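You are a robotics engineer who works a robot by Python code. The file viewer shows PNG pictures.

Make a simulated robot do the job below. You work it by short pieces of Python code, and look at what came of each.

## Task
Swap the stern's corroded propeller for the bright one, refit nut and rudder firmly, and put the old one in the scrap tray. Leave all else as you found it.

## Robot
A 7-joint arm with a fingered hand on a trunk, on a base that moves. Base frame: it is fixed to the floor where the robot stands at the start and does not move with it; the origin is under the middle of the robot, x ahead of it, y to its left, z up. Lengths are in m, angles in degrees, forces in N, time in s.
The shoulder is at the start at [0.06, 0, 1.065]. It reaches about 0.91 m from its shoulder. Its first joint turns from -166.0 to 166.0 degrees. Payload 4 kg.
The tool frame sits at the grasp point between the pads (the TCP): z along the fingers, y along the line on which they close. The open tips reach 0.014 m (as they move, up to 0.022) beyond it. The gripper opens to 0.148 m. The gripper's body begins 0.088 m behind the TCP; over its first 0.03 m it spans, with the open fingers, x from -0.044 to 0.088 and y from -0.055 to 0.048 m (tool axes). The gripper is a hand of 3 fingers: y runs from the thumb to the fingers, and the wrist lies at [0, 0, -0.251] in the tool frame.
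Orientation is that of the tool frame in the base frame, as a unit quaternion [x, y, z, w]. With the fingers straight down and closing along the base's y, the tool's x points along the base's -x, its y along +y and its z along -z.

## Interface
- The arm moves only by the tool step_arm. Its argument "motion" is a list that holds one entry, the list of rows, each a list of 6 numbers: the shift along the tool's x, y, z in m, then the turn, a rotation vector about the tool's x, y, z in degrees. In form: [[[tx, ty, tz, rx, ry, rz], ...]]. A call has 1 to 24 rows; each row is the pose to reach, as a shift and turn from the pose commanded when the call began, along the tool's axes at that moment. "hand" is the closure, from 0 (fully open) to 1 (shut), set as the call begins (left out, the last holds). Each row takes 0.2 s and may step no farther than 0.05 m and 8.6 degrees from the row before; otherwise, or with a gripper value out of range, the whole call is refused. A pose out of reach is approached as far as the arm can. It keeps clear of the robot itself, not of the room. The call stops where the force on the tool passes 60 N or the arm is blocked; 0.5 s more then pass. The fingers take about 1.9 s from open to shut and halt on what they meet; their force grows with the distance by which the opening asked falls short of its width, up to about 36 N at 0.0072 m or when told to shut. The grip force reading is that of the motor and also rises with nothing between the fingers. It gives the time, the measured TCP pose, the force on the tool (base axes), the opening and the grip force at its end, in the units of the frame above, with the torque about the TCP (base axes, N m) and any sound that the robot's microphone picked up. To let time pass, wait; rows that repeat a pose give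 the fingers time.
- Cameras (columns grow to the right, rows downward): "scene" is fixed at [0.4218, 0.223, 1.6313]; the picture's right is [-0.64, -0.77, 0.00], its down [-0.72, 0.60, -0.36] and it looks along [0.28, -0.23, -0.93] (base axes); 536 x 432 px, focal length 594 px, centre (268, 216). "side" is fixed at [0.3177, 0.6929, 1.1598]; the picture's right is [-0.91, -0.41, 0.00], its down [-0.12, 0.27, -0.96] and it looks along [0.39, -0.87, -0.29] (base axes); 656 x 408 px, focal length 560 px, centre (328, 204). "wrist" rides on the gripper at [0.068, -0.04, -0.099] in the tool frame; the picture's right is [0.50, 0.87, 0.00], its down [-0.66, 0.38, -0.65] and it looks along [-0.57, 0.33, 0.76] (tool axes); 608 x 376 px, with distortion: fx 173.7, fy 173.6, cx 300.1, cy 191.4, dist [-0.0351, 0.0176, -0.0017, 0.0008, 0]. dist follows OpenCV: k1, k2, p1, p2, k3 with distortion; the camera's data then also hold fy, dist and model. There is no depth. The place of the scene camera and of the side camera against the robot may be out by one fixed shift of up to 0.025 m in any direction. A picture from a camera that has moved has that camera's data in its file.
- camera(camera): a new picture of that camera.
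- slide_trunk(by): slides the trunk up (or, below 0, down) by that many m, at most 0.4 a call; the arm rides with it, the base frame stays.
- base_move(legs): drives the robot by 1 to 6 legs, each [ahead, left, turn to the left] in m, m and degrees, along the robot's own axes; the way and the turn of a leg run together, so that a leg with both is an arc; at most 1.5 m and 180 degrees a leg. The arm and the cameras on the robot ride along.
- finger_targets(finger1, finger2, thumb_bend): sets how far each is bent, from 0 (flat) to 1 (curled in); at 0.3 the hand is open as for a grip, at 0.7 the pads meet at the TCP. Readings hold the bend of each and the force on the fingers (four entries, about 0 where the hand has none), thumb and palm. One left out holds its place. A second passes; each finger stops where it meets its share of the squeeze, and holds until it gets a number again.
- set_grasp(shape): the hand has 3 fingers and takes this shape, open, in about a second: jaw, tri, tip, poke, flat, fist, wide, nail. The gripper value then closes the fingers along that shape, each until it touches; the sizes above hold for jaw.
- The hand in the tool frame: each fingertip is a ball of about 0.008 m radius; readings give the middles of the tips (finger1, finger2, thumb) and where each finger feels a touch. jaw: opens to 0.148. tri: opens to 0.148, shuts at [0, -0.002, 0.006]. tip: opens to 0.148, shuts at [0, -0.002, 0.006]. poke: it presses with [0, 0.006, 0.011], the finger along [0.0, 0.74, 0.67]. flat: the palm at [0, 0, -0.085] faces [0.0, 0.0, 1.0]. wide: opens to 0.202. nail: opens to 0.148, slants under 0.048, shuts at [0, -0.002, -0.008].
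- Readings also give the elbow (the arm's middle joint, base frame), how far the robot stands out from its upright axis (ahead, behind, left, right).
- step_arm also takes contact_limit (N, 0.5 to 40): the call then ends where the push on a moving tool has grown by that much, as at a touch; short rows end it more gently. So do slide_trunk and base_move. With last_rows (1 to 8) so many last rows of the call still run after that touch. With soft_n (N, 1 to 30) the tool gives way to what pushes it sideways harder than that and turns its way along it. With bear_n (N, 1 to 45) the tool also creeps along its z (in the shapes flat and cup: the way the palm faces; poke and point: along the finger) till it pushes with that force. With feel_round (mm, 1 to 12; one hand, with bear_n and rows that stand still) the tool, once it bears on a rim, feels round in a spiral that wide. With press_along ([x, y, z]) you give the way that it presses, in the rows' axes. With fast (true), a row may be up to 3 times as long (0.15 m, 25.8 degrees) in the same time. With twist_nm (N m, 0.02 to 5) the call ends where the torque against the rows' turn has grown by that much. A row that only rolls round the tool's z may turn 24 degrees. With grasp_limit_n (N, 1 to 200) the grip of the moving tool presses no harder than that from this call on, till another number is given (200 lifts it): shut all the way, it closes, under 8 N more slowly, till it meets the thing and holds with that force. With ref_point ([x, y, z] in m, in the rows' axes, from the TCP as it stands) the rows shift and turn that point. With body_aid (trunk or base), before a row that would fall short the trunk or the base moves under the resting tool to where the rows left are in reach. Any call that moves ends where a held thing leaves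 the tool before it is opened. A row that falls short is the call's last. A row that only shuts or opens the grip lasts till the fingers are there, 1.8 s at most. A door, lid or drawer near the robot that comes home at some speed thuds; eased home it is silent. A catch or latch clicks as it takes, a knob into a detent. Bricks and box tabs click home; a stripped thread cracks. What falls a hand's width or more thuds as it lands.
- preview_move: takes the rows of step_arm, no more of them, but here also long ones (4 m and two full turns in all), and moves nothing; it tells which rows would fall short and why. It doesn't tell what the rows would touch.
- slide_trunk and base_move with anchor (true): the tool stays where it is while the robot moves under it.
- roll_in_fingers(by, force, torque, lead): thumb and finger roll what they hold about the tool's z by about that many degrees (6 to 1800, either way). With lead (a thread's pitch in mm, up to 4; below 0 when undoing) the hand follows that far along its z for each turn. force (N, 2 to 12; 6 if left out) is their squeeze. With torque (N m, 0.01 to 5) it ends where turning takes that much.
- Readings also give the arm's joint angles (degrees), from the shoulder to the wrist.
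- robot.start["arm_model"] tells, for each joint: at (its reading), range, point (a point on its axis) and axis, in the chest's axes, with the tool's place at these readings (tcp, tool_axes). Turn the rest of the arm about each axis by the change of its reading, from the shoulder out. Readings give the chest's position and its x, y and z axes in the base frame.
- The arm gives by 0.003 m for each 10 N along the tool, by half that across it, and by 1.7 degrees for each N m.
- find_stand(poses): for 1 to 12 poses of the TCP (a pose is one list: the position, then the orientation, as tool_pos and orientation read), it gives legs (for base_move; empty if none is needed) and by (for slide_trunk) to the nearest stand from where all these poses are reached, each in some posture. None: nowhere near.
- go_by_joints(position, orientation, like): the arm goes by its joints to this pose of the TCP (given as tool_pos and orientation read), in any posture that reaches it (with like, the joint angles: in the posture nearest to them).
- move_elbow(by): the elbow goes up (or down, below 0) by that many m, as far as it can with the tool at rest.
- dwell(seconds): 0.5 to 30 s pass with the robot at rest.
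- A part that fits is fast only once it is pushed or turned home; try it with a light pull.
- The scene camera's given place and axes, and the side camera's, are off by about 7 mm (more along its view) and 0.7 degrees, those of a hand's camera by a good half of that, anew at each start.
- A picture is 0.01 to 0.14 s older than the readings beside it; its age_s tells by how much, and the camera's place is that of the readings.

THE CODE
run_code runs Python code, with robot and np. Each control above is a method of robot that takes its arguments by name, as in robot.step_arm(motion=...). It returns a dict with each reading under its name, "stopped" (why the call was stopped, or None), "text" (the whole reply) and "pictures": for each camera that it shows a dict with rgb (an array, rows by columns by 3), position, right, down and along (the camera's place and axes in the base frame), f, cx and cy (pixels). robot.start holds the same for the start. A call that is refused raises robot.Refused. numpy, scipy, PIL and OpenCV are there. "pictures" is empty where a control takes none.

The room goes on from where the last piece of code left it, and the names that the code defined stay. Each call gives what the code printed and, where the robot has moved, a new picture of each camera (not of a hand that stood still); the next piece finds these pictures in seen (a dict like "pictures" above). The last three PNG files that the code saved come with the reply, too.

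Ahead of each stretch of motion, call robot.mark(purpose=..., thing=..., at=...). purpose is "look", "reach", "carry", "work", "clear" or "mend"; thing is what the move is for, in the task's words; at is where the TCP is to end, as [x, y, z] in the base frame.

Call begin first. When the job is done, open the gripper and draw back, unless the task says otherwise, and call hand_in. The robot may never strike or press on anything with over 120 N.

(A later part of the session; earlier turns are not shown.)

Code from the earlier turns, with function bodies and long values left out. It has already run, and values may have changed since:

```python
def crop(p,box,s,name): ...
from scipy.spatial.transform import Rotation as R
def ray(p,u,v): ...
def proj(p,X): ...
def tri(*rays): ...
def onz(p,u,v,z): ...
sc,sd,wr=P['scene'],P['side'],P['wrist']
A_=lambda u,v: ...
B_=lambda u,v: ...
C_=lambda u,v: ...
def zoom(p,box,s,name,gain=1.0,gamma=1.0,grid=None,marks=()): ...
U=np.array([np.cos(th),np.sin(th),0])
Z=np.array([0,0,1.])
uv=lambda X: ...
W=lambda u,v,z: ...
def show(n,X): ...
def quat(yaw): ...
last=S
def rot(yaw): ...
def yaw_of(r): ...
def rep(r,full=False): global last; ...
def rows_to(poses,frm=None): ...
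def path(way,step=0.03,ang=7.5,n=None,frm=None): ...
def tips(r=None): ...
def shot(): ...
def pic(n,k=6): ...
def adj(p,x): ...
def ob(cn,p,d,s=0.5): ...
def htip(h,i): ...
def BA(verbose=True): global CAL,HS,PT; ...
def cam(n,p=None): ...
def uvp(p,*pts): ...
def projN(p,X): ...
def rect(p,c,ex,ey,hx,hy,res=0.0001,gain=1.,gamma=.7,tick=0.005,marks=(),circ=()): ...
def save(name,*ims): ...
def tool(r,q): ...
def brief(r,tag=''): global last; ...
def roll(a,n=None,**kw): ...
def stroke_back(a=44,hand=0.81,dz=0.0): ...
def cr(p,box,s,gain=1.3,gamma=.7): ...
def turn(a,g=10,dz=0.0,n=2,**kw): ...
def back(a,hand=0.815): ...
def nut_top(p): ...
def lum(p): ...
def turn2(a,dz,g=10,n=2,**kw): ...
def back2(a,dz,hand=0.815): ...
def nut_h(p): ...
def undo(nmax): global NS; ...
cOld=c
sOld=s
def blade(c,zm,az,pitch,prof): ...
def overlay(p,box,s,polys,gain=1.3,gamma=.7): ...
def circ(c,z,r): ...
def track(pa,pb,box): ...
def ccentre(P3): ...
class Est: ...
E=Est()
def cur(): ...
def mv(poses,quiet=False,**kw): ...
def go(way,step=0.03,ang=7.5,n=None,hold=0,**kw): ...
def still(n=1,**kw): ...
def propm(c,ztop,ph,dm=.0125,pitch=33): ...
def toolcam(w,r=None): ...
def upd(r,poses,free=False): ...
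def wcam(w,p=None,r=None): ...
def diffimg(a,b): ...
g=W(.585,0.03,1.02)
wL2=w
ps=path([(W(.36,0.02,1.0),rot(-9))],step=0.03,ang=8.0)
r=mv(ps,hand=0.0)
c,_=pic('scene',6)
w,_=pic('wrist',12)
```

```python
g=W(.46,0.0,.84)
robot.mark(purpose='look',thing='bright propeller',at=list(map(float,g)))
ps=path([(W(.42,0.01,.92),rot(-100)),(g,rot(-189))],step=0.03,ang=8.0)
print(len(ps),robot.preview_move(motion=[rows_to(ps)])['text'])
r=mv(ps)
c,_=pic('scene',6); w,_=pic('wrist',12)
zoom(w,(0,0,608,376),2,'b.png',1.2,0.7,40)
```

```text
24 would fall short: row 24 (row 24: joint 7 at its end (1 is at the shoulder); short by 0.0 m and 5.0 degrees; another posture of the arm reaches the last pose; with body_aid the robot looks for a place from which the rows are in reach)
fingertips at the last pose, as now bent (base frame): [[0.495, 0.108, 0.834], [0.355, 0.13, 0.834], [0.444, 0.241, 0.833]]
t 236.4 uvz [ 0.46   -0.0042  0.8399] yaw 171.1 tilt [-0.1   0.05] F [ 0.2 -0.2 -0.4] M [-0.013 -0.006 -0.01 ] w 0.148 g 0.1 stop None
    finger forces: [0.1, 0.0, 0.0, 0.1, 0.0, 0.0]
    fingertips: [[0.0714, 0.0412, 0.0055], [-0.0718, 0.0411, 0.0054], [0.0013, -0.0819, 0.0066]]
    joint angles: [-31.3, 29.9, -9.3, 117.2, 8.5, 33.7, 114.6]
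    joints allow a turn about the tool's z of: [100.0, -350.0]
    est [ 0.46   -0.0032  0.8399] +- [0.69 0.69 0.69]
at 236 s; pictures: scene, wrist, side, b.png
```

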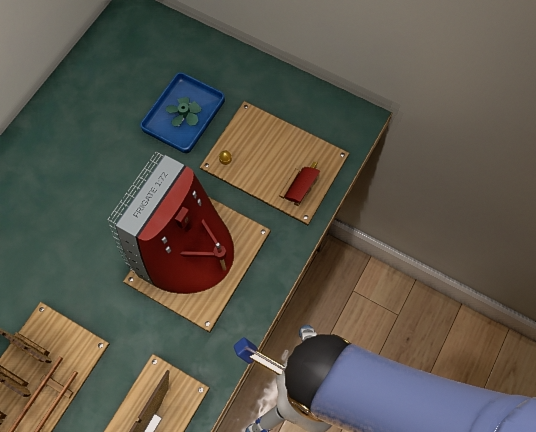

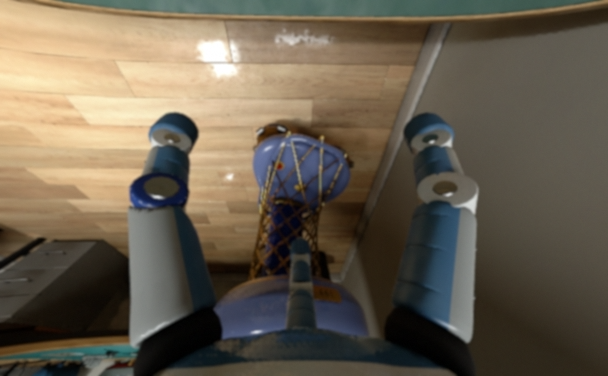

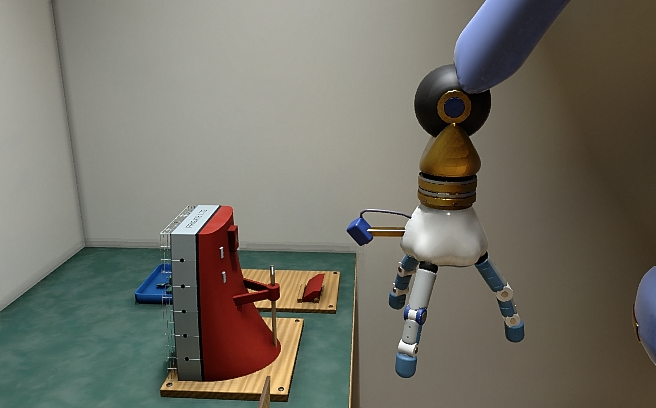

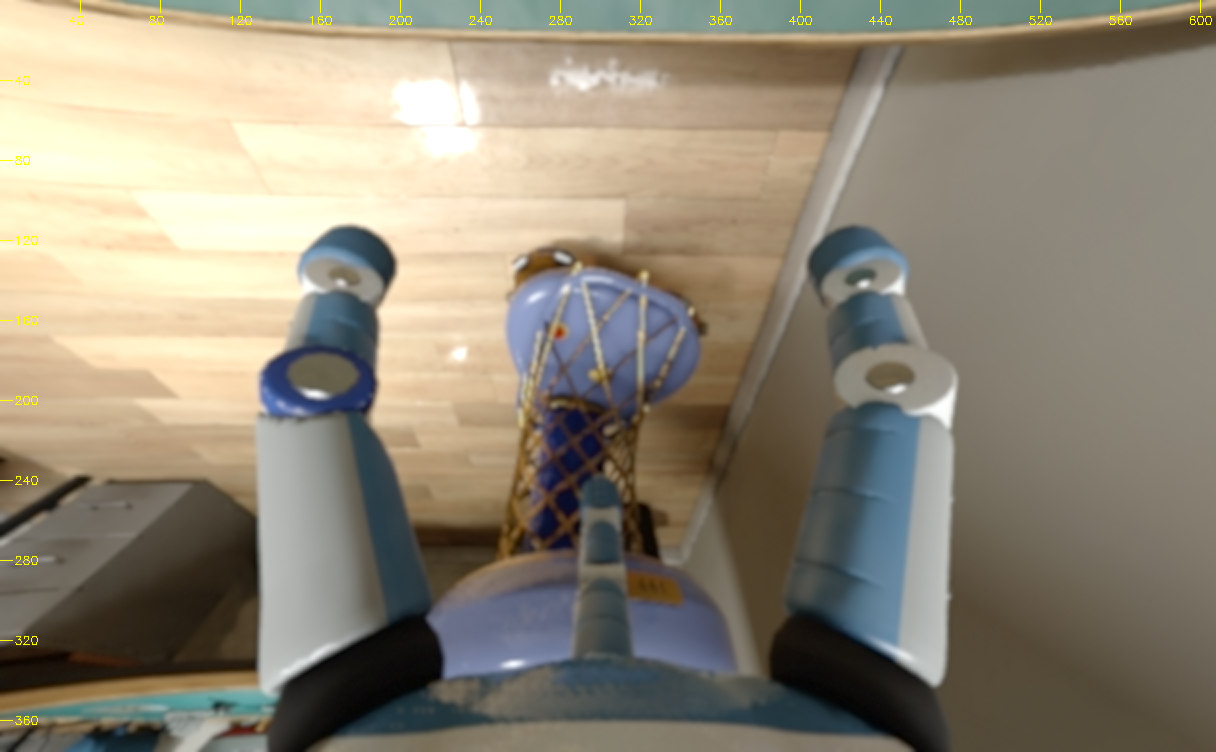

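```python
wL4=w; L4=(last,E.p.copy(),E.r)
w,_=pic('wrist',30); wL4=w
zoom(w,(245,115,365,285),6,'a.png',1.2,0.8,10)
zoom(w,(275,165,325,210),20,'b.png',1.2,0.8,10)
wc=wcam(w)
for z in (0.1,.2,.3,.4,.5): print(z,onz(wc,299.5,187.5,z))
print(last['text'])
o,d=ray(cam('wrist',wL2),354.5,64);print(o,d)
print(tri((o-np.array([.27,0,0]),d),ray(wc,279.5,165.5)))
o,d=ray(cam('wrist',wL2),373,43.5)
print(tri((o-np.array([.27,0,0]),d),ray(wc,299.5,187.5)))
```

```text
0.1 [-0.1373 -0.0576  0.1   ]
0.2 [-0.0603 -0.0281  0.2   ]
0.3 [0.0167 0.0014 0.3   ]
0.4 [0.0936 0.0309 0.4   ]
0.5 [0.1706 0.0605 0.5   ]
time_s: 236.4
tool_pos: [0.4321, 0.1579, 0.8399]
orientation: [0.997, -0.078, -0.001, 0.0]
ft_force: [0.3, -0.1, -0.4]
moment: [-0.01, -0.01, -0.01]
gripper_width: 0.148
grip_force: 0.1
shape: tip
bend: [0.3, 0.3, 0.3]
finger forces: [0.1, 0.0, 0.0, 0.1, 0.0, 0.0]
fingertips: [[0.0714, 0.0412, 0.0055], [-0.0718, 0.0411, 0.0054], [0.0013, -0.0819, 0.0066]]
joint angles: [-31.3, 29.9, -9.3, 117.2, 8.5, 33.7, 114.6]
elbow: [0.2327, 0.096, 1.3419]
joints allow a turn about the tool's z of: [100.0, -350.0]
trunk travel left (down, up): [-0.501, 0.089]
robot x, y, heading: [0.001, -0.0022, -0.3]
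stands out: [0.531, 0.286, 0.331, 0.266]
chest position: [0.0003, 0.0015, 1.0655]
chest axes: [[1.0, -0.0093, -0.0002], [0.0093, 1.0, -0.0001], [0.0002, 0.0001, 1.0]]
[0.5734 0.1617 1.1167] [-0.2537 -0.0468 -0.9662]
(array([0.0811, 0.1217, 0.2705]), [0.001, 0.001])
(array([0.1033, 0.0487, 0.417 ]), [0.0131, 0.0131])
at 236 s; pictures: a.png, b.png
```

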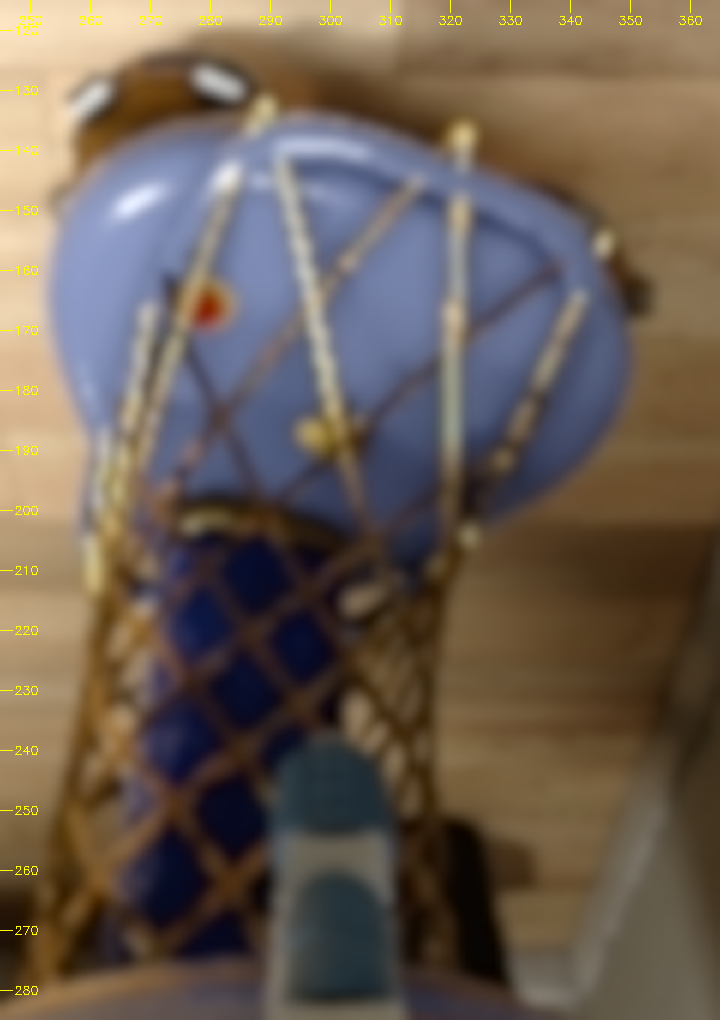

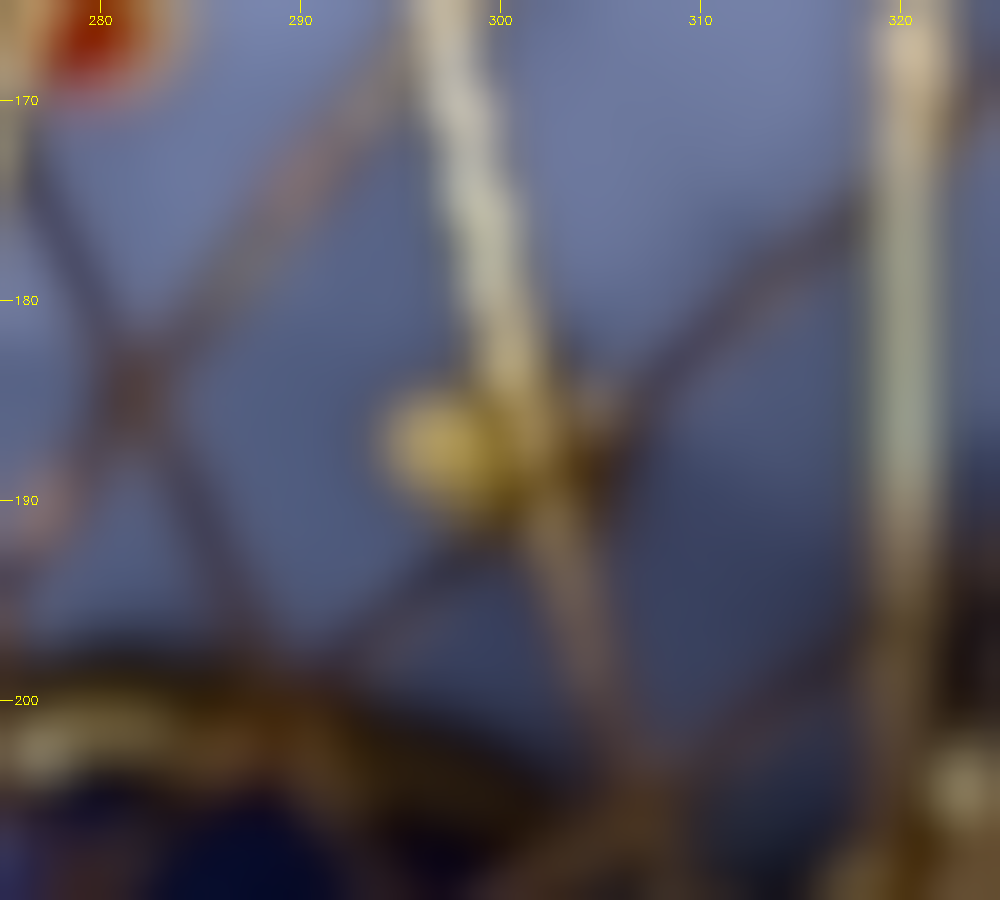

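```python
def toolR(zdir,camdir):
    """tool with z along zdir and the camera side (tool angle -30) toward camdir"""
    z=np.array(zdir,float);z/=np.linalg.norm(z);c=np.array(camdir,float);c-=z*(c@z);c/=np.linalg.norm(c)
    s=np.cross(z,c); a=np.radians(30); x=np.cos(a)*c+np.sin(a)*s; y=np.cross(z,x)
    return R.from_matrix(np.array([x,y,z]).T)
def pv(poses): 
    try: return robot.preview_move(motion=[rows_to(poses)])['text'].split('\n')[0]
    except robot.Refused as e: return 'REF '+str(e)
print(toolR([0,0,-1],U).as_quat(),E.r.as_quat())
for tilt in (0,30,45,60,80):
    t=np.radians(tilt); zd=[-np.sin(t),0,-np.cos(t)]
    for tgt in ([.33,0,.5],[.2,0,.42],[.1,0,.35],[.02,0,.29]):
        Rr=toolR(zd,[1,0,0] if tilt<45 else [0,0,-1])
        fs=robot.find_stand(poses=[list(map(float,tgt))+list(map(float,Rr.as_quat()))])['text'].replace('\n',' ')
        print(tilt,tgt,pv([(np.array([.42,0.05,.62]),toolR([0,0,-1],[1,0,0])),(np.array(tgt),Rr)]),'|',fs)
```

```text
[ 0.9966 -0.0819  0.     -0.    ] [ 0.9969 -0.0783 -0.0003  0.    ]
0 [0.33, 0, 0.5] every row is in reach | legs: [] by: 0.0
0 [0.2, 0, 0.42] every row is in reach | legs: [] by: 0.0
0 [0.1, 0, 0.35] would fall short: row 2 (row 2: joint 2 at its end (1 is at the shoulder); short by 0.038 m and 0.0 degrees; the last pose is in reach with the trunk moved by -0.1 m; with body_aid the robot looks for a place from which the rows are in reach) | legs: [] by: -0.1
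0 [0.02, 0, 0.29] would fall short: row 2 (row 2: joint 2 at its end (1 is at the shoulder); short by 0.137 m and 0.0 degrees; the last pose is in reach with the trunk moved by -0.15 m; with body_aid the robot looks for a place from which the rows are in reach) | legs: [[0.0, 0.075, 0.0]] by: -0.1
30 [0.33, 0, 0.5] every row is in reach | legs: [] by: 0.0
30 [0.2, 0, 0.42] every row is in reach | legs: [] by: 0.0
30 [0.1, 0, 0.35] every row is in reach | legs: [] by: -0.1
30 [0.02, 0, 0.29] would fall short: row 2 (row 2: joint 2 at its end (1 is at the shoulder); short by 0.098 m and 6.0 degrees; no clear posture reaches the last pose from here; it does with the base -0.212 m ahead and 0.212 to the left and the trunk moved by -0.15; with body_aid the robot looks for a place from which the rows are in reach) | legs: [[-0.225, 0.0, 0.0]] by: -0.2
45 [0.33, 0, 0.5] every row is in reach | legs: [] by: -0.1
45 [0.2, 0, 0.42] every row is in reach | legs: [] by: -0.1
45 [0.1, 0, 0.35] would fall short: row 2 (row 2: joint 2 at its end (1 is at the shoulder); short by 0.026 m and 3.0 degrees; the last pose is in reach with the trunk moved by -0.05 m; with body_aid the robot looks for a place from which the rows are in reach) | legs: [] by: -0.1
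45 [0.02, 0, 0.29] would fall short: row 2 (row 2: joint 2 at its end (1 is at the shoulder); short by 0.107 m and 9.0 degrees; no clear posture reaches the last pose from here; it does with the base -0.212 m ahead and 0.212 to the left and the trunk moved by -0.15; with body_aid the robot looks for a place from which the rows are in reach) | legs: [[-0.225, 0.0, 0.0]] by: -0.3
60 [0.33, 0, 0.5] every row is in reach | legs: [] by: -0.3
60 [0.2, 0, 0.42] would fall short: row 2 (row 2: joint 2 at its end (1 is at the shoulder); short by 0.011 m and 2.0 degrees; the last pose is in reach with the trunk moved by -0.05 m; with body_aid the robot looks for a place from which the rows are in reach) | legs: [] by: -0.2
60 [0.1, 0, 0.35] would fall short: row 2 (row 2: joint 2 at its end (1 is at the shoulder); short by 0.064 m and 10.0 degrees; the last pose is in reach with the trunk moved by -0.1 m; with body_aid the robot looks for a place from which the rows are in reach) | legs: [] by: -0.2
60 [0.02, 0, 0.29] would fall short: row 2 (row 2: joint 2 at its end (1 is at the shoulder); short by 0.131 m and 15.0 degrees; no clear posture reaches the last pose from here; it does with the base -0.212 m ahead and 0.212 to the left and the trunk moved by -0.3; with body_aid the robot looks for a place from which the rows are in reach) | legs: [[-0.225, -0.15, 0.0]] by: -0.4
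80 [0.33, 0, 0.5] would fall short: row 2 (row 2: joint 2 at its end (1 is at the shoulder); short by 0.036 m and 18.0 degrees; the last pose is in reach with the trunk moved by -0.2 m; with body_aid the robot looks for a place from which the rows are in reach) | legs: [] by: -0.4
80 [0.2, 0, 0.42] would fall short: row 2 (row 2: joint 2 at its end (1 is at the shoulder); short by 0.064 m and 17.0 degrees; the last pose is in reach with the trunk moved by -0.15 m; with body_aid the robot looks for a place from which the rows are in reach) | legs: [] by: -0.3
80 [0.1, 0, 0.35] would fall short: row 2 (row 2: joint 2 at its end (1 is at the shoulder); short by 0.115 m and 22.0 degrees; the last pose is in reach with the trunk moved by -0.2 m; with body_aid the robot looks for a place from which the rows are in reach) | legs: [] by: -0.3
80 [0.02, 0, 0.29] would fall short: row 2 (row 2: joint 2 at its end (1 is at the shoulder); short by 0.174 m and 27.0 degrees; no clear posture reaches the last pose from here; it does with the base 0.318 m ahead and 0.318 to the left and the trunk moved by -0.3; with body_aid the robot looks for a place from which the rows are in reach) | legs: [[0.225, 0.3, 0.0]] by: -0.3
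at 236 s; pictures: scene, wrist, side
```

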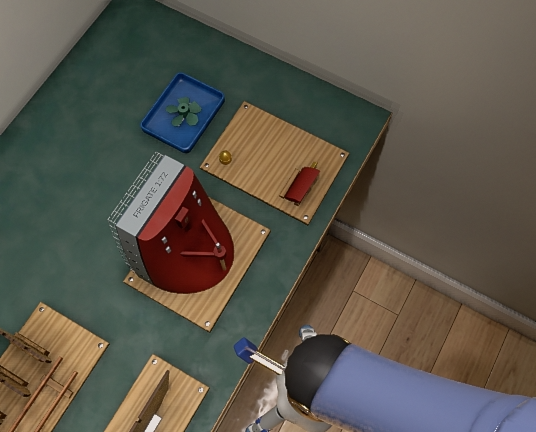

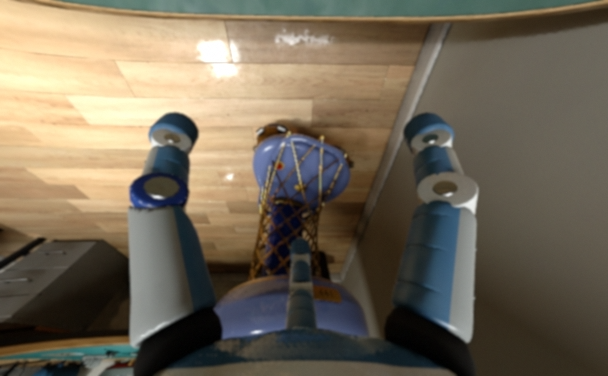

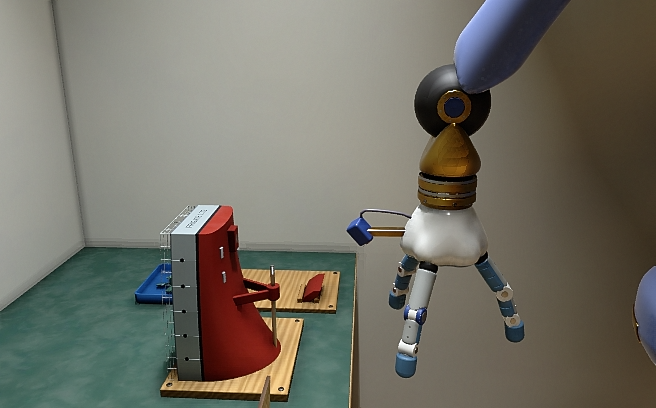

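```python
def base_rep(r=None):
    r=r or last
    print('   xyz',r['tool_pos'],'joints',r['joint angles'],'elbow',r['elbow'],'chest',r['chest position'],'trunk',r['trunk travel left (down, up)'])
RD=toolR([0,0,-1],[1,0,0])
g=np.array([.315,-.03,.50])
robot.mark(purpose='look',thing='bright propeller',at=list(map(float,g)))
ps=path([(np.array([.39,.06,.66]),toolR([0,0,-1],[1,.15,0])),(g,RD)],step=0.028)
print(len(ps),pv(ps))
r=mv(ps);base_rep()
w,_=pic('wrist',20); wL5=w; L5=(last,E.p.copy(),E.r)
zoom(w,(0,0,608,376),2,'b.png',1.2,0.7,40)
```

```text
16 every row is in reach
t 239.9 uvz [ 0.2847 -0.1372  0.4996] yaw 150.1 tilt [-0.13 -0.19] F [-0.7  0.2  0.4] M [-0.03   0.033 -0.03 ] w 0.148 g 0.0 stop None
    finger forces: [0.0, 0.0, 0.0, 0.0, 0.0, 0.0]
    fingertips: [[0.0714, 0.0412, 0.0055], [-0.0718, 0.0411, 0.0054], [0.0013, -0.0819, 0.0066]]
    joint angles: [8.3, 84.1, 1.9, 116.8, 5.8, -20.9, 105.8]
    joints allow a turn about the tool's z of: [170.0, -250.0]
    est [ 0.2846 -0.1376  0.4997] +- [0.69 0.69 0.69]
   xyz [0.3148, -0.0282, 0.4996] joints [8.3, 84.1, 1.9, 116.8, 5.8, -20.9, 105.8] elbow [0.3959, -0.0525, 1.0663] chest [-0.0009, 0.0007, 1.0674] trunk [-0.501, 0.089]
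at 240 s; pictures: scene, wrist, side, b.png
```

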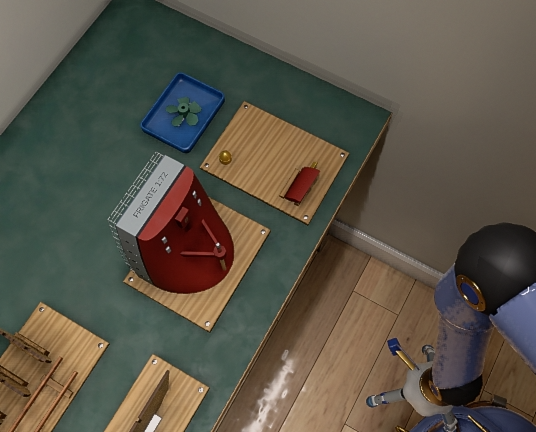

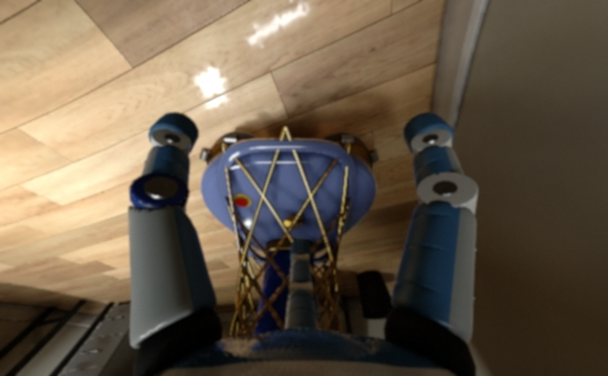

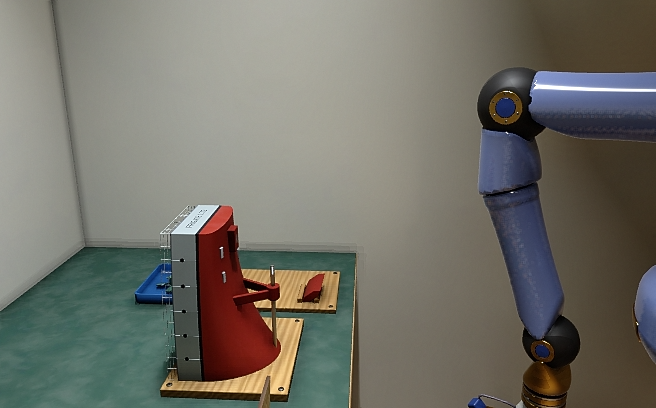

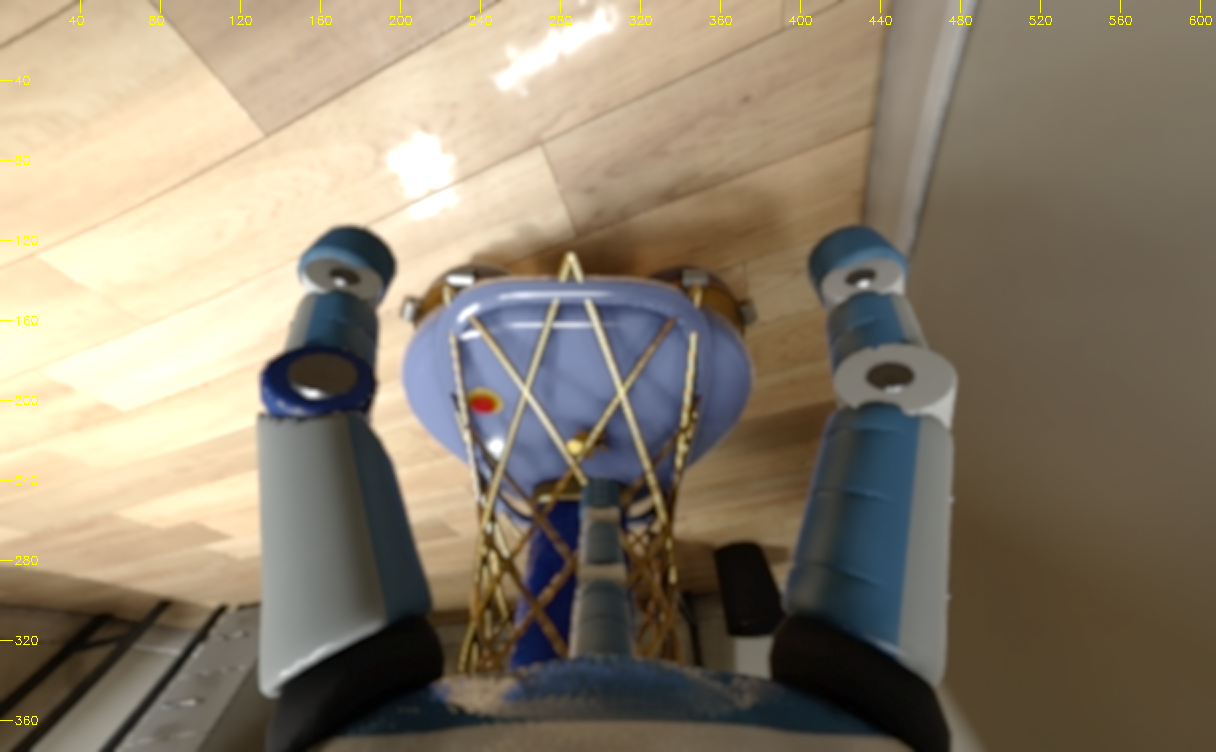

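```python
zoom(wL5,(270,200,320,250),20,'a.png',1.3,0.8,10)
zoom(wL5,(200,115,380,345),5,'b.png',1.3,0.8,10)
A4=wcam(wL4,L4[1],L4[2]);A5=wcam(wL5,L5[1],L5[2])
for n,a,b in [('prop',(300.3,187.5),(293,222.5)),('estop',(279.5,165.7),(241.7,201.5)),('xL',(298.5,170),(262.7,194.5)),('xR',(320.5,176),(311,196)),('apex',(322,137),(285.3,128)),('xL2',(281.8,185),(262.7,194.5)),('xR2',(302,188),(311,196))]:
    print(n,*tri(ray(A4,*a),ray(A5,*b)))
```

```text
prop [-0.0002 -0.009   0.2758] [0.0004, 0.0004]
estop [0.082  0.1227 0.2735] [0.0001, 0.0001]
xL [0.1291 0.0505 0.3142] [0.0115, 0.0115]
xR [ 0.1191 -0.0577  0.2999] [0.0062, 0.0062]
apex [0.2682 0.0006 0.2609] [0.001, 0.001]
xL2 [-0.0106  0.0826  0.2115] [0.0468, 0.0468]
xR2 [-0.1984 -0.0956 -0.0212] [0.0264, 0.0264]
at 240 s; pictures: a.png, b.png
```

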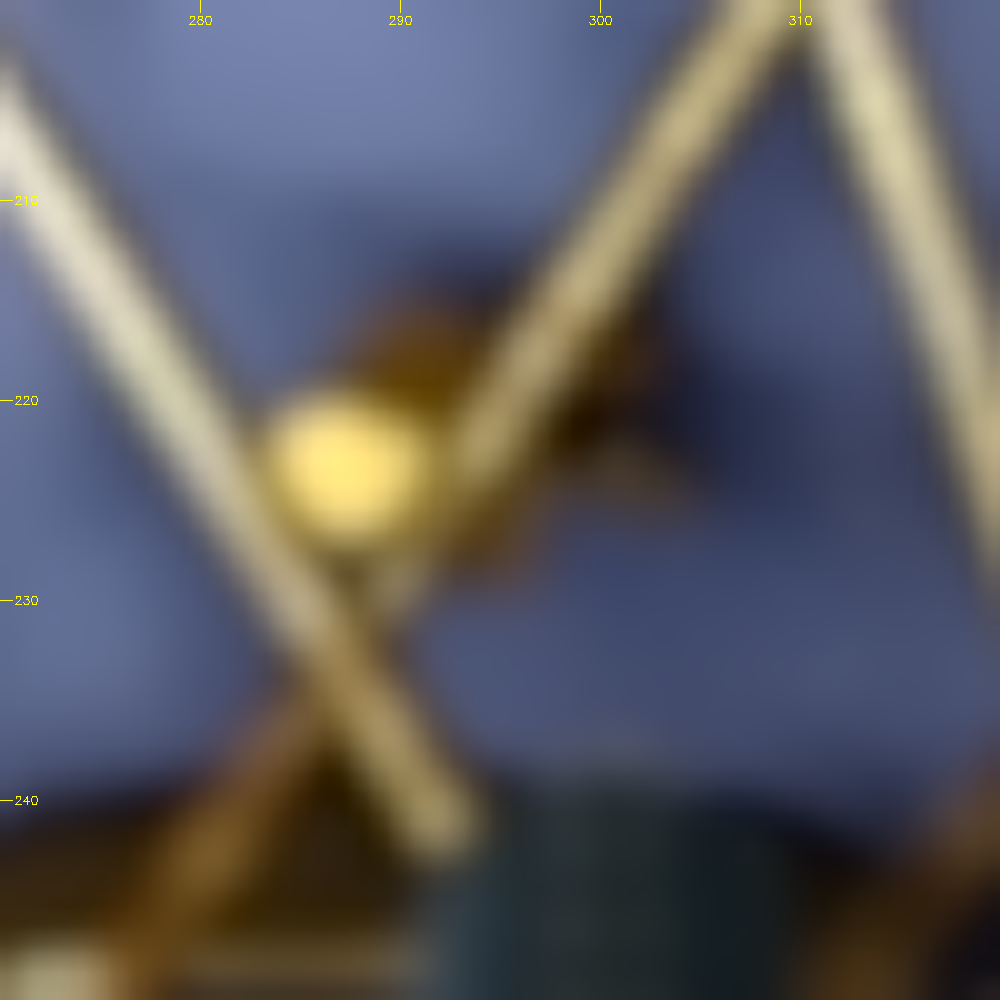

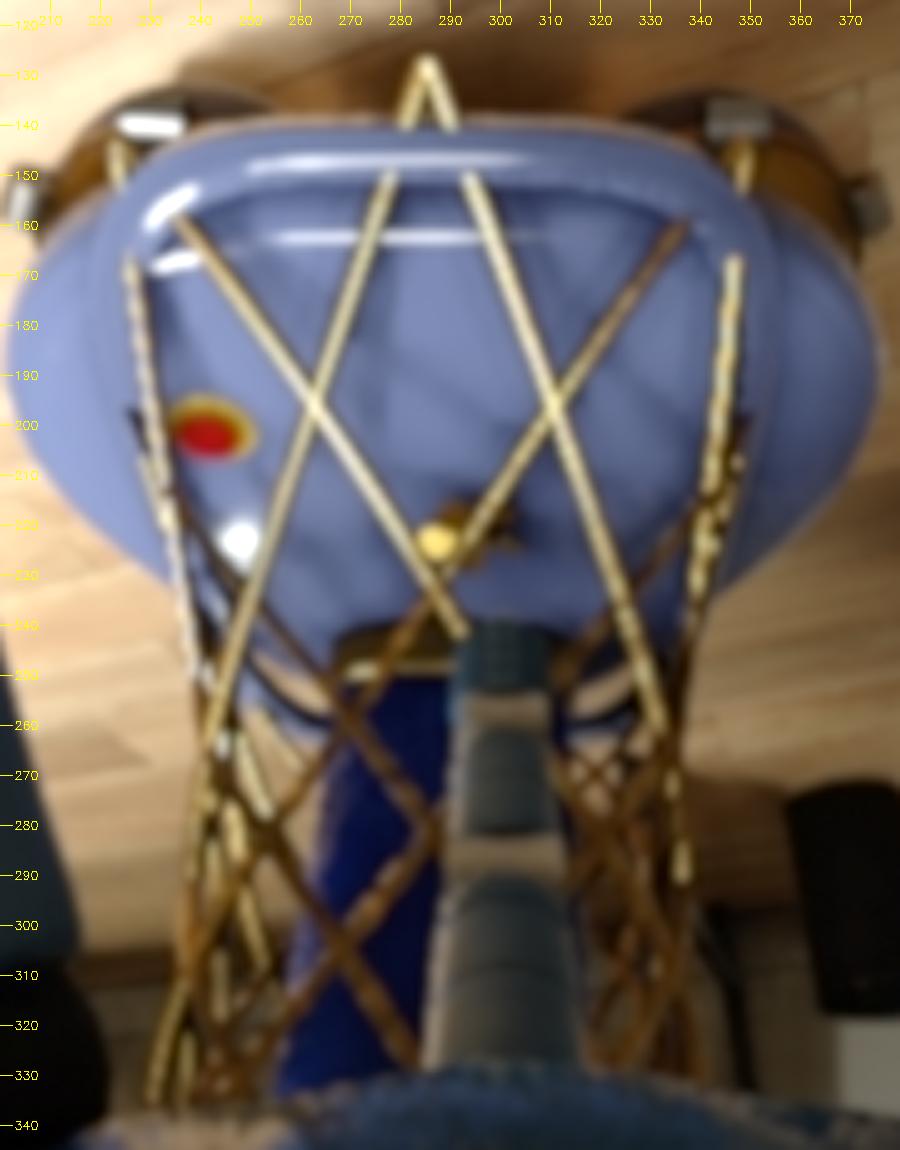

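```python
LAT={}
for n,a,b in [('apex',(322,137),(285.3,128)),('xL',(296.5,164.5),(262.9,196)),('xR',(320.5,172.5),(311,196)),('top',(301.8,189),(287.3,232)),('L2',(281.8,185),(242.5,262)),('R2',(319.5,198),(332,260)),('footL',(289,133),(223,144)),('footR',(345.5,155.5),(349,144)),('ringIn',(319,149),(286,152)),('ringOut',(321,142),(286,139.5)),('colfoot',(288,199),(287,239.5))]:
    X,e=tri(ray(A4,*a),ray(A5,*b));LAT[n]=X;print(n,X,e)
for z in(.26,.27,.28): print(z,onz(A5,287,239.5,z),onz(A5,267,243,z))
# chest front, from the first pictures
print(onz(cam('scene',cOld),309,380,.86),ray(cam('side',sOld),404,268))
for q in [(404,268),(420,240),(470,228),(420,315),(470,360),(560,400)]:
    o,d=ray(cam('side',sOld),*q);print(q,o+d*(0-o[1])/d[1]-[.272,0,0])
```

```text
apex [0.2682 0.0006 0.2609] [0.001, 0.001]
xL [0.1286 0.058  0.3001] [0.0023, 0.0023]
xR [ 0.1337 -0.0525  0.307 ] [0.0011, 0.0011]
top [0.0455 0.0018 0.3425] [0.0006, 0.0006]
L2 [0.0877 0.0927 0.4281] [0.0164, 0.0164]
R2 [ 0.083 -0.075  0.425] [0.0167, 0.0167]
footL [0.2362 0.1309 0.2632] [0.0008, 0.0008]
footR [ 0.2296 -0.1333  0.2547] [0.0037, 0.0037]
ringIn [ 0.23   -0.0013  0.2902] [0.0028, 0.0028]
ringOut [ 0.252  -0.0008  0.2756] [0.0002, 0.0002]
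colfoot [-0.1175  0.0159  0.2537] [0.001, 0.001]
0.26 [-0.1094  0.0145  0.26  ] [-0.1311  0.0848  0.26  ]
0.27 [-0.0944  0.0133  0.27  ] [-0.1154  0.0815  0.27  ]
0.28 [-0.0794  0.012   0.28  ] [-0.0998  0.0782  0.28  ]
[0.4476 0.1472 0.86  ] (array([0.3166, 0.7208, 1.1579]), array([ 0.2487, -0.8835, -0.397 ]))
(404, 268) [0.2475 0.     0.834 ]
(420, 240) [ 0.2265 -0.      0.8802]
(470, 228) [0.1596 0.     0.9078]
(420, 315) [0.2205 0.     0.765 ]
(470, 360) [0.1446 0.     0.7103]
(560, 400) [0.0216 0.     0.6808]
at 240 s; pictures: none, as the robot has not moved
```

```python
cs=cam('scene',cOld)
for q in [(309,380),(312,340),(330,303),(360,279),(400,270),(430,270),(315,420)]:
    print(q,onz(cs,*q,.835)-[.272,0,0])
def fs(p,Rr): return robot.find_stand(poses=[list(map(float,p))+list(map(float,Rr.as_quat()))])['text'].replace('\n',' ')
for x in (0,.04,.08,.12,.16):
    for y in (-.009,):
        for cd in ([1,0,0],[0,1,0],[0,-1,0]):
            Rr=toolR([0,0,-1],cd)
            print(x,y,cd,fs([x,y,.287],Rr),'|',pv([(np.array([x,y,.287]),Rr)])[24:200])
```

```text
(309, 380) [0.1764 0.1444 0.835 ]
(312, 340) [0.213  0.1068 0.835 ]
(330, 303) [0.2349 0.0543 0.835 ]
(360, 279) [ 0.2333 -0.0007  0.835 ]
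(400, 270) [ 0.2067 -0.0528  0.835 ]
(430, 270) [ 0.1796 -0.0851  0.835 ]
(315, 420) [0.134  0.1714 0.835 ]
0 -0.009 [1, 0, 0] legs: [] by: -0.2 | (row 1: joint 2 at its end (1 is at the shoulder); short by 0.156 m and 0.0 degrees; the last pose is in reach with the trunk moved by -0.15 m; with body_aid the robot looks fo
0 -0.009 [0, 1, 0] legs: [] by: -0.2 | (row 1: joint 2 at its end (1 is at the shoulder); short by 0.159 m and 38.0 degrees; the last pose is in reach with the trunk moved by -0.15 m; with body_aid the robot looks f
0 -0.009 [0, -1, 0] legs: [] by: -0.2 | (row 1: joint 2 at its end (1 is at the shoulder); short by 0.158 m and 37.0 degrees; the last pose is in reach with the trunk moved by -0.15 m; with body_aid the robot looks f
0.04 -0.009 [1, 0, 0] legs: [[0.0, 0.075, 0.0]] by: -0.1 | (row 1: joint 2 at its end (1 is at the shoulder); short by 0.128 m and 0.0 degrees; the last pose is in reach with the trunk moved by -0.15 m; with body_aid the robot looks fo
0.04 -0.009 [0, 1, 0] legs: [[0.0, 0.075, 0.0]] by: -0.1 | (row 1: joint 2 at its end (1 is at the shoulder); short by 0.131 m and 34.0 degrees; the last pose is in reach with the trunk moved by -0.15 m; with body_aid the robot looks f
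0.04 -0.009 [0, -1, 0] legs: [[-0.075, 0.0, 0.0]] by: -0.1 | (row 1: joint 2 at its end (1 is at the shoulder); short by 0.131 m and 34.0 degrees; the last pose is in reach with the trunk moved by -0.15 m; with body_aid the robot looks f
0.08 -0.009 [1, 0, 0] legs: [[0.0, 0.075, 0.0]] by: -0.1 | (row 1: joint 2 at its end (1 is at the shoulder); short by 0.102 m and 0.0 degrees; the last pose is in reach with the trunk moved by -0.15 m; with body_aid the robot looks fo
0.08 -0.009 [0, 1, 0] legs: [[-0.075, 0.0, 0.0]] by: -0.1 | (row 1: joint 2 at its end (1 is at the shoulder); short by 0.103 m and 30.0 degrees; the last pose is in reach with the trunk moved by -0.15 m; with body_aid the robot looks f
0.08 -0.009 [0, -1, 0] legs: [[0.0, 0.075, 0.0]] by: -0.1 | (row 1: joint 2 at its end (1 is at the shoulder); short by 0.103 m and 30.0 degrees; the last pose is in reach with the trunk moved by -0.15 m; with body_aid the robot looks f
0.12 -0.009 [1, 0, 0] legs: [] by: -0.1 | (row 1: joint 2 at its end (1 is at the shoulder); short by 0.079 m and 0.0 degrees; the last pose is in reach with the trunk moved by -0.1 m; with body_aid the robot looks for
0.12 -0.009 [0, 1, 0] legs: [] by: -0.1 | (row 1: joint 2 at its end (1 is at the shoulder); short by 0.079 m and 24.0 degrees; the last pose is in reach with the trunk moved by -0.1 m; with body_aid the robot looks fo
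0.12 -0.009 [0, -1, 0] legs: [] by: -0.1 | (row 1: joint 2, 7 at its end (1 is at the shoulder); short by 0.079 m and 24.0 degrees; the last pose is in reach with the trunk moved by -0.1 m; with body_aid the robot looks
0.16 -0.009 [1, 0, 0] legs: [] by: -0.1 | (row 1: joint 2 at its end (1 is at the shoulder); short by 0.058 m and 0.0 degrees; the last pose is in reach with the trunk moved by -0.1 m; with body_aid the robot looks for
0.16 -0.009 [0, 1, 0] legs: [] by: -0.1 | (row 1: joint 2 at its end (1 is at the shoulder); short by 0.06 m and 20.0 degrees; the last pose is in reach with the trunk moved by -0.1 m; with body_aid the robot looks for
0.16 -0.009 [0, -1, 0] legs: [] by: -0.1 | (row 1: joint 2 at its end (1 is at the shoulder); short by 0.06 m and 20.0 degrees; the last pose is in reach with the trunk moved by -0.1 m; with body_aid the robot looks for
at 240 s; pictures: scene, wrist, side
```

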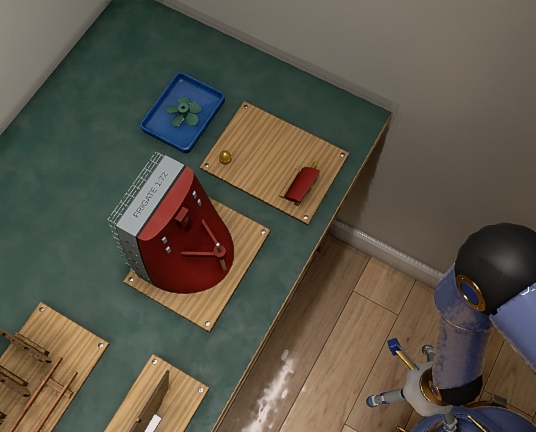

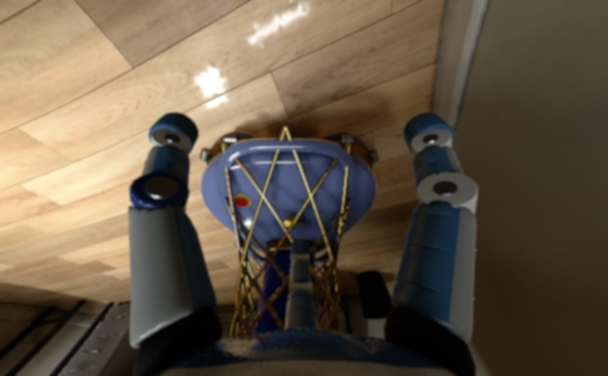

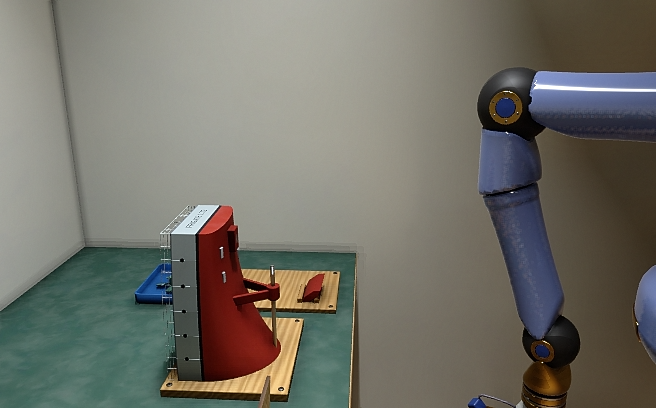

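```python
def short(t):
    return 'OK' if t.startswith('every') else t[t.find('(')+1:][:150]
for d in (.10,.13,.16,.20,.25):
    for tilt in (0,15,30,45):
        t=np.radians(tilt); Rr=toolR([-np.sin(t),0,-np.cos(t)],[1,0,0])
        tg=np.array([0,-.009,.287+d])
        way=[(np.array([.2,-.02,.36+d]),Rr),(tg+[0.03,0,.04],Rr),(tg,Rr)]
        print(d,tilt,short(pv(way)))
```

```text
0.1 0 row 2: joint 2 at its end (1 is at the shoulder); short by 0.042 m and 0.0 degrees; the last pose is in reach with the trunk moved by -0.05 m; with bo
0.1 15 row 3: joint 2 at its end (1 is at the shoulder); short by 0.043 m and 0.0 degrees; the last pose is in reach with the trunk moved by -0.1 m; with bod
0.1 30 row 3: joint 2 at its end (1 is at the shoulder); short by 0.021 m and 0.0 degrees; the last pose is in reach with the trunk moved by -0.05 m; with bo
0.1 45 row 3: joint 2 at its end (1 is at the shoulder); short by 0.026 m and 0.0 degrees; the last pose is in reach with the trunk moved by -0.05 m; with bo
0.13 0 row 2: joint 2 at its end (1 is at the shoulder); short by 0.022 m and 0.0 degrees; another posture of the arm reaches the last pose; with body_aid th
0.13 15 row 3: joint 2 at its end (1 is at the shoulder); short by 0.022 m and 0.0 degrees; the last pose is in reach with the trunk moved by -0.05 m; with bo
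0.13 30 OK
0.13 45 OK
0.16 0 row 2: the arm would meet the robot's body; short by 0.158 m and 0.0 degrees; another posture of the arm reaches the last pose; with body_aid the robo
0.16 15 row 2: the arm would meet the robot's body; short by 0.032 m and 0.0 degrees; another posture of the arm reaches the last pose; with body_aid the robo
0.16 30 OK
0.16 45 OK
0.2 0 row 1: the arm would meet the robot's body; short by 0.021 m and 0.0 degrees; another posture of the arm reaches the last pose; with body_aid the robo
0.2 15 row 2: the arm would meet the robot's body; short by 0.117 m and 0.0 degrees; another posture of the arm reaches the last pose; with body_aid the robo
0.2 30 OK
0.2 45 OK
0.25 0 row 1: the arm would meet the robot's body; short by 0.029 m and 0.0 degrees; the last pose is in reach with the trunk moved by 0.05 m; with body_aid 
0.25 15 row 2: the arm would meet the robot's body; short by 0.137 m and 0.0 degrees; the last pose is in reach with the trunk moved by 0.05 m; with body_aid 
0.25 30 row 2: the arm would meet the robot's body; short by 0.066 m and 0.0 degrees; the last pose is in reach with the trunk moved by 0.05 m; with body_aid 
0.25 45 OK
at 240 s; pictures: scene, wrist, side
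```

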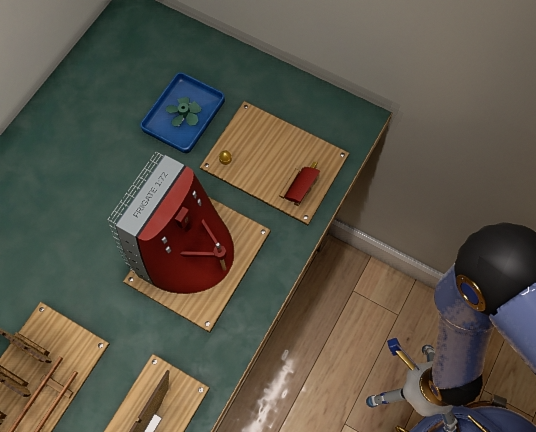

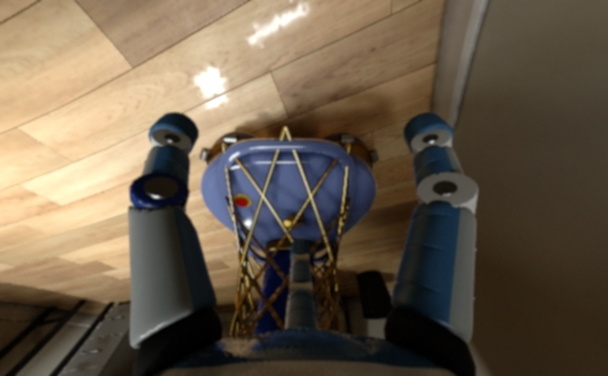

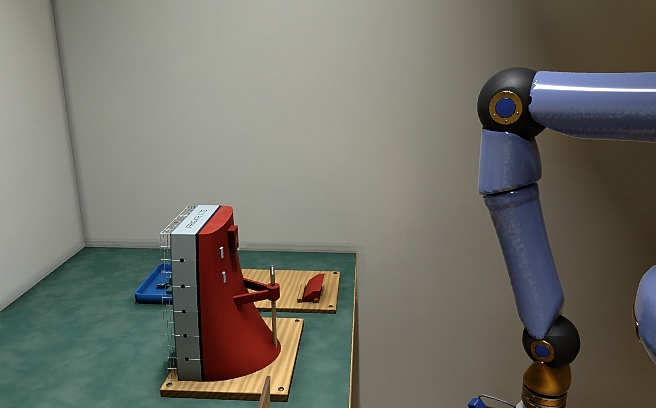

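```python
for side in (-1,1):
  for d in (.13,.15,.17,.20):
    for tilt in (0,10,20):
        out=[]
        for az in (70,95,120):
            a=np.radians(az)*side; e=np.array([np.cos(a),np.sin(a),0]); t=np.radians(tilt)
            Rr=toolR(-e*np.sin(t)-Z*np.cos(t),e); tg=np.array([0,-.009,.287+d])
            e2=np.array([np.cos(a/2),np.sin(a/2),0])
            way=[(np.array([.06,0,.33+d])+e2*.28,toolR(-Z,e2)),(np.array([.06,0,.32+d])+e*.27,Rr),(tg+e*.1+Z*.02,Rr),(tg+Z*.02,Rr),(tg,Rr)]
            out.append(short(pv(way))[:62])
        print(side,d,tilt,out)
```

```text
-1 0.13 0 ['OK', 'OK', "row 4: the arm would meet the robot's body; short by 0.098 m a"]
-1 0.13 10 ['OK', 'OK', "row 4: the arm would meet the robot's body; short by 0.096 m a"]
-1 0.13 20 ['OK', 'OK', "row 4: the arm would meet the robot's body; short by 0.098 m a"]
-1 0.15 0 ['OK', 'OK', "row 4: the arm would meet the robot's body; short by 0.098 m a"]
-1 0.15 10 ['OK', 'OK', "row 4: the arm would meet the robot's body; short by 0.096 m a"]
-1 0.15 20 ['OK', 'OK', "row 4: the arm would meet the robot's body; short by 0.098 m a"]
-1 0.17 0 ['OK', 'OK', "row 4: the arm would meet the robot's body; short by 0.098 m a"]
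-1 0.17 10 ['OK', 'OK', "row 4: the arm would meet the robot's body; short by 0.096 m a"]
-1 0.17 20 ['OK', 'OK', "row 4: the arm would meet the robot's body; short by 0.098 m a"]
-1 0.2 0 ["row 4: the arm would meet the robot's body; short by 0.092 m a", "row 4: the arm would meet the robot's body; short by 0.091 m a", "row 4: the arm would meet the robot's body; short by 0.099 m a"]
-1 0.2 10 ["row 4: the arm would meet the robot's body; short by 0.04 m an", "row 4: the arm would meet the robot's body; short by 0.041 m a", "row 4: the arm would meet the robot's body; short by 0.096 m a"]
-1 0.2 20 ['OK', 'OK', "row 4: the arm would meet the robot's body; short by 0.098 m a"]
1 0.13 0 ["row 3: the arm would meet the robot's body; short by 0.004 m a", "row 3: the arm would meet the robot's body; short by 0.004 m a", "row 3: the arm would meet the robot's body; short by 0.021 m a"]
1 0.13 10 ["row 4: the arm would meet the robot's body; short by 0.065 m a", "row 4: the arm would meet the robot's body; short by 0.053 m a", "row 3: the arm would meet the robot's body; short by 0.022 m a"]
1 0.13 20 ['OK', 'OK', "row 3: the arm would meet the robot's body; short by 0.024 m a"]
1 0.15 0 ["row 3: the arm would meet the robot's body; short by 0.011 m a", "row 3: the arm would meet the robot's body; short by 0.05 m an", "row 3: the arm would meet the robot's body; short by 0.049 m a"]
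1 0.15 10 ["row 4: the arm would meet the robot's body; short by 0.072 m a", "row 4: the arm would meet the robot's body; short by 0.097 m a", "row 3: the arm would meet the robot's body; short by 0.022 m a"]
1 0.15 20 ["row 4: the arm would meet the robot's body; short by 0.024 m a", "row 4: the arm would meet the robot's body; short by 0.042 m a", "row 3: the arm would meet the robot's body; short by 0.024 m a"]
1 0.17 0 ["row 3: the arm would meet the robot's body; short by 0.072 m a", "row 3: the arm would meet the robot's body; short by 0.078 m a", "row 3: the arm would meet the robot's body; short by 0.1 m and"]
1 0.17 10 ["row 3: the arm would meet the robot's body; short by 0.031 m a", "row 3: the arm would meet the robot's body; short by 0.027 m a", "row 3: the arm would meet the robot's body; short by 0.031 m a"]
1 0.17 20 ["row 4: the arm would meet the robot's body; short by 0.054 m a", "row 4: the arm would meet the robot's body; short by 0.072 m a", "row 3: the arm would meet the robot's body; short by 0.024 m a"]
1 0.2 0 ["row 3: the arm would meet the robot's body; short by 0.144 m a", "row 3: the arm would meet the robot's body; short by 0.109 m a", "row 3: the arm would meet the robot's body; short by 0.124 m a"]
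1 0.2 10 ["row 3: the arm would meet the robot's body; short by 0.086 m a", "row 3: the arm would meet the robot's body; short by 0.058 m a", "row 3: the arm would meet the robot's body; short by 0.071 m a"]
1 0.2 20 ["row 3: the arm would meet the robot's body; short by 0.018 m a", "row 3: the arm would meet the robot's body; short by 0.006 m a", "row 3: the arm would meet the robot's body; short by 0.031 m a"]
at 240 s; pictures: scene, wrist, side
```

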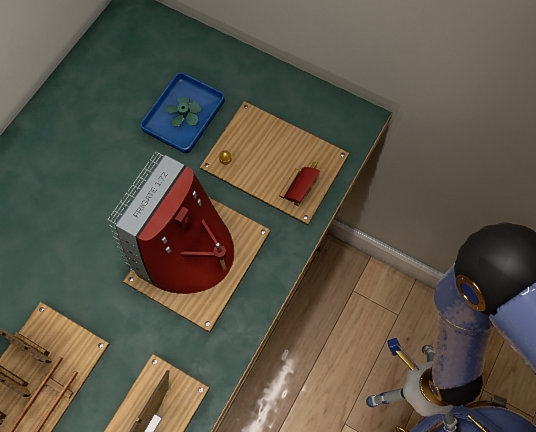

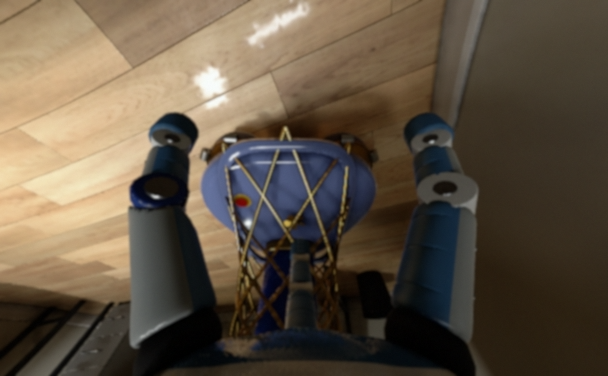

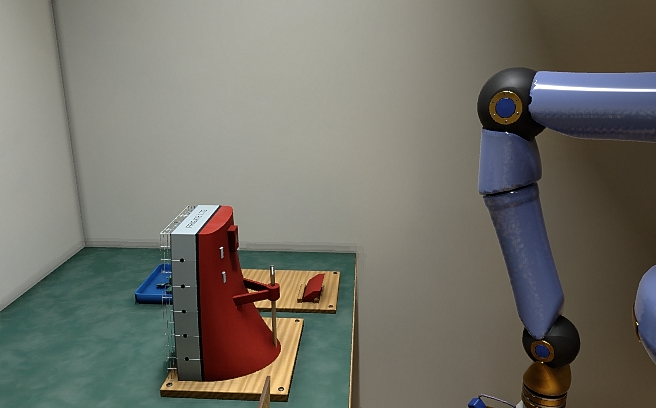

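```python
def azv(a): return np.array([np.cos(np.radians(a)),np.sin(np.radians(a)),0])
robot.mark(purpose='mend',thing='bright propeller',at=[0.0,-0.009,0.29])
g=np.array([.13,-.275,.485])
ps=path([(np.array([.27,-.17,.49]),toolR(-Z,azv(-38))),(g,toolR(-Z,azv(-70)))],step=0.028)
print(len(ps),pv(ps))
r=mv(ps,hand=0.35);base_rep()
r=rep(robot.slide_trunk(by=-0.14,contact_limit=4));upd(r,None,free=True);base_rep()
w,_=pic('wrist',20); wL6=w; L6=(last,E.p.copy(),E.r)
zoom(w,(100,40,500,376),3,'b.png',1.3,0.7,20)
```

```text
13 every row is in reach
t 242.9 uvz [ 0.0234 -0.3032  0.4864] yaw 80.0 tilt [0.11 0.04] F [-0.2  0.3 -0.2] M [-0.013 -0.006 -0.03 ] w 0.0951 g 0.1 stop None
    finger forces: [0.0, 0.1, 0.0, 0.0, 0.0, 0.1]
    fingertips: [[0.0476, 0.0278, 0.006], [-0.0479, 0.0279, 0.0056], [-0.0003, -0.0562, 0.0067]]
    joint angles: [74.6, 85.6, -0.8, 110.3, -3.2, -15.9, 117.9]
    joints allow a turn about the tool's z of: [170.0, -360.0]
    est [ 0.0238 -0.3032  0.4861] +- [0.69 0.69 0.69]
   xyz [0.1286, -0.2756, 0.4864] joints [74.6, 85.6, -0.8, 110.3, -3.2, -15.9, 117.9] elbow [0.1458, -0.3262, 1.0541] chest [-0.0012, 0.0004, 1.0679] trunk [-0.501, 0.089]
t 252.4 uvz [ 0.0234 -0.3025  0.3463] yaw 80.2 tilt [0. 0.] F [ 0.1 -0.5 -0.5] M [0.004 0.009 0.   ] w 0.0951 g 0.0 stop None
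    finger forces: [0.1, 0.1, 0.0, 0.0, 0.1, 0.1]
    fingertips: [[0.0476, 0.0278, 0.006], [-0.0479, 0.0279, 0.0056], [-0.0003, -0.0562, 0.0067]]
    joint angles: [74.2, 85.4, -1.0, 110.6, -4.0, -16.0, 118.9]
   xyz [0.1283, -0.2749, 0.3463] joints [74.2, 85.4, -1.0, 110.6, -4.0, -16.0, 118.9] elbow [0.1457, -0.3254, 0.9191] chest [-0.0009, 0.0022, 0.9269] trunk [-0.361, 0.229]
at 252 s; pictures: scene, wrist, side, b.png
```

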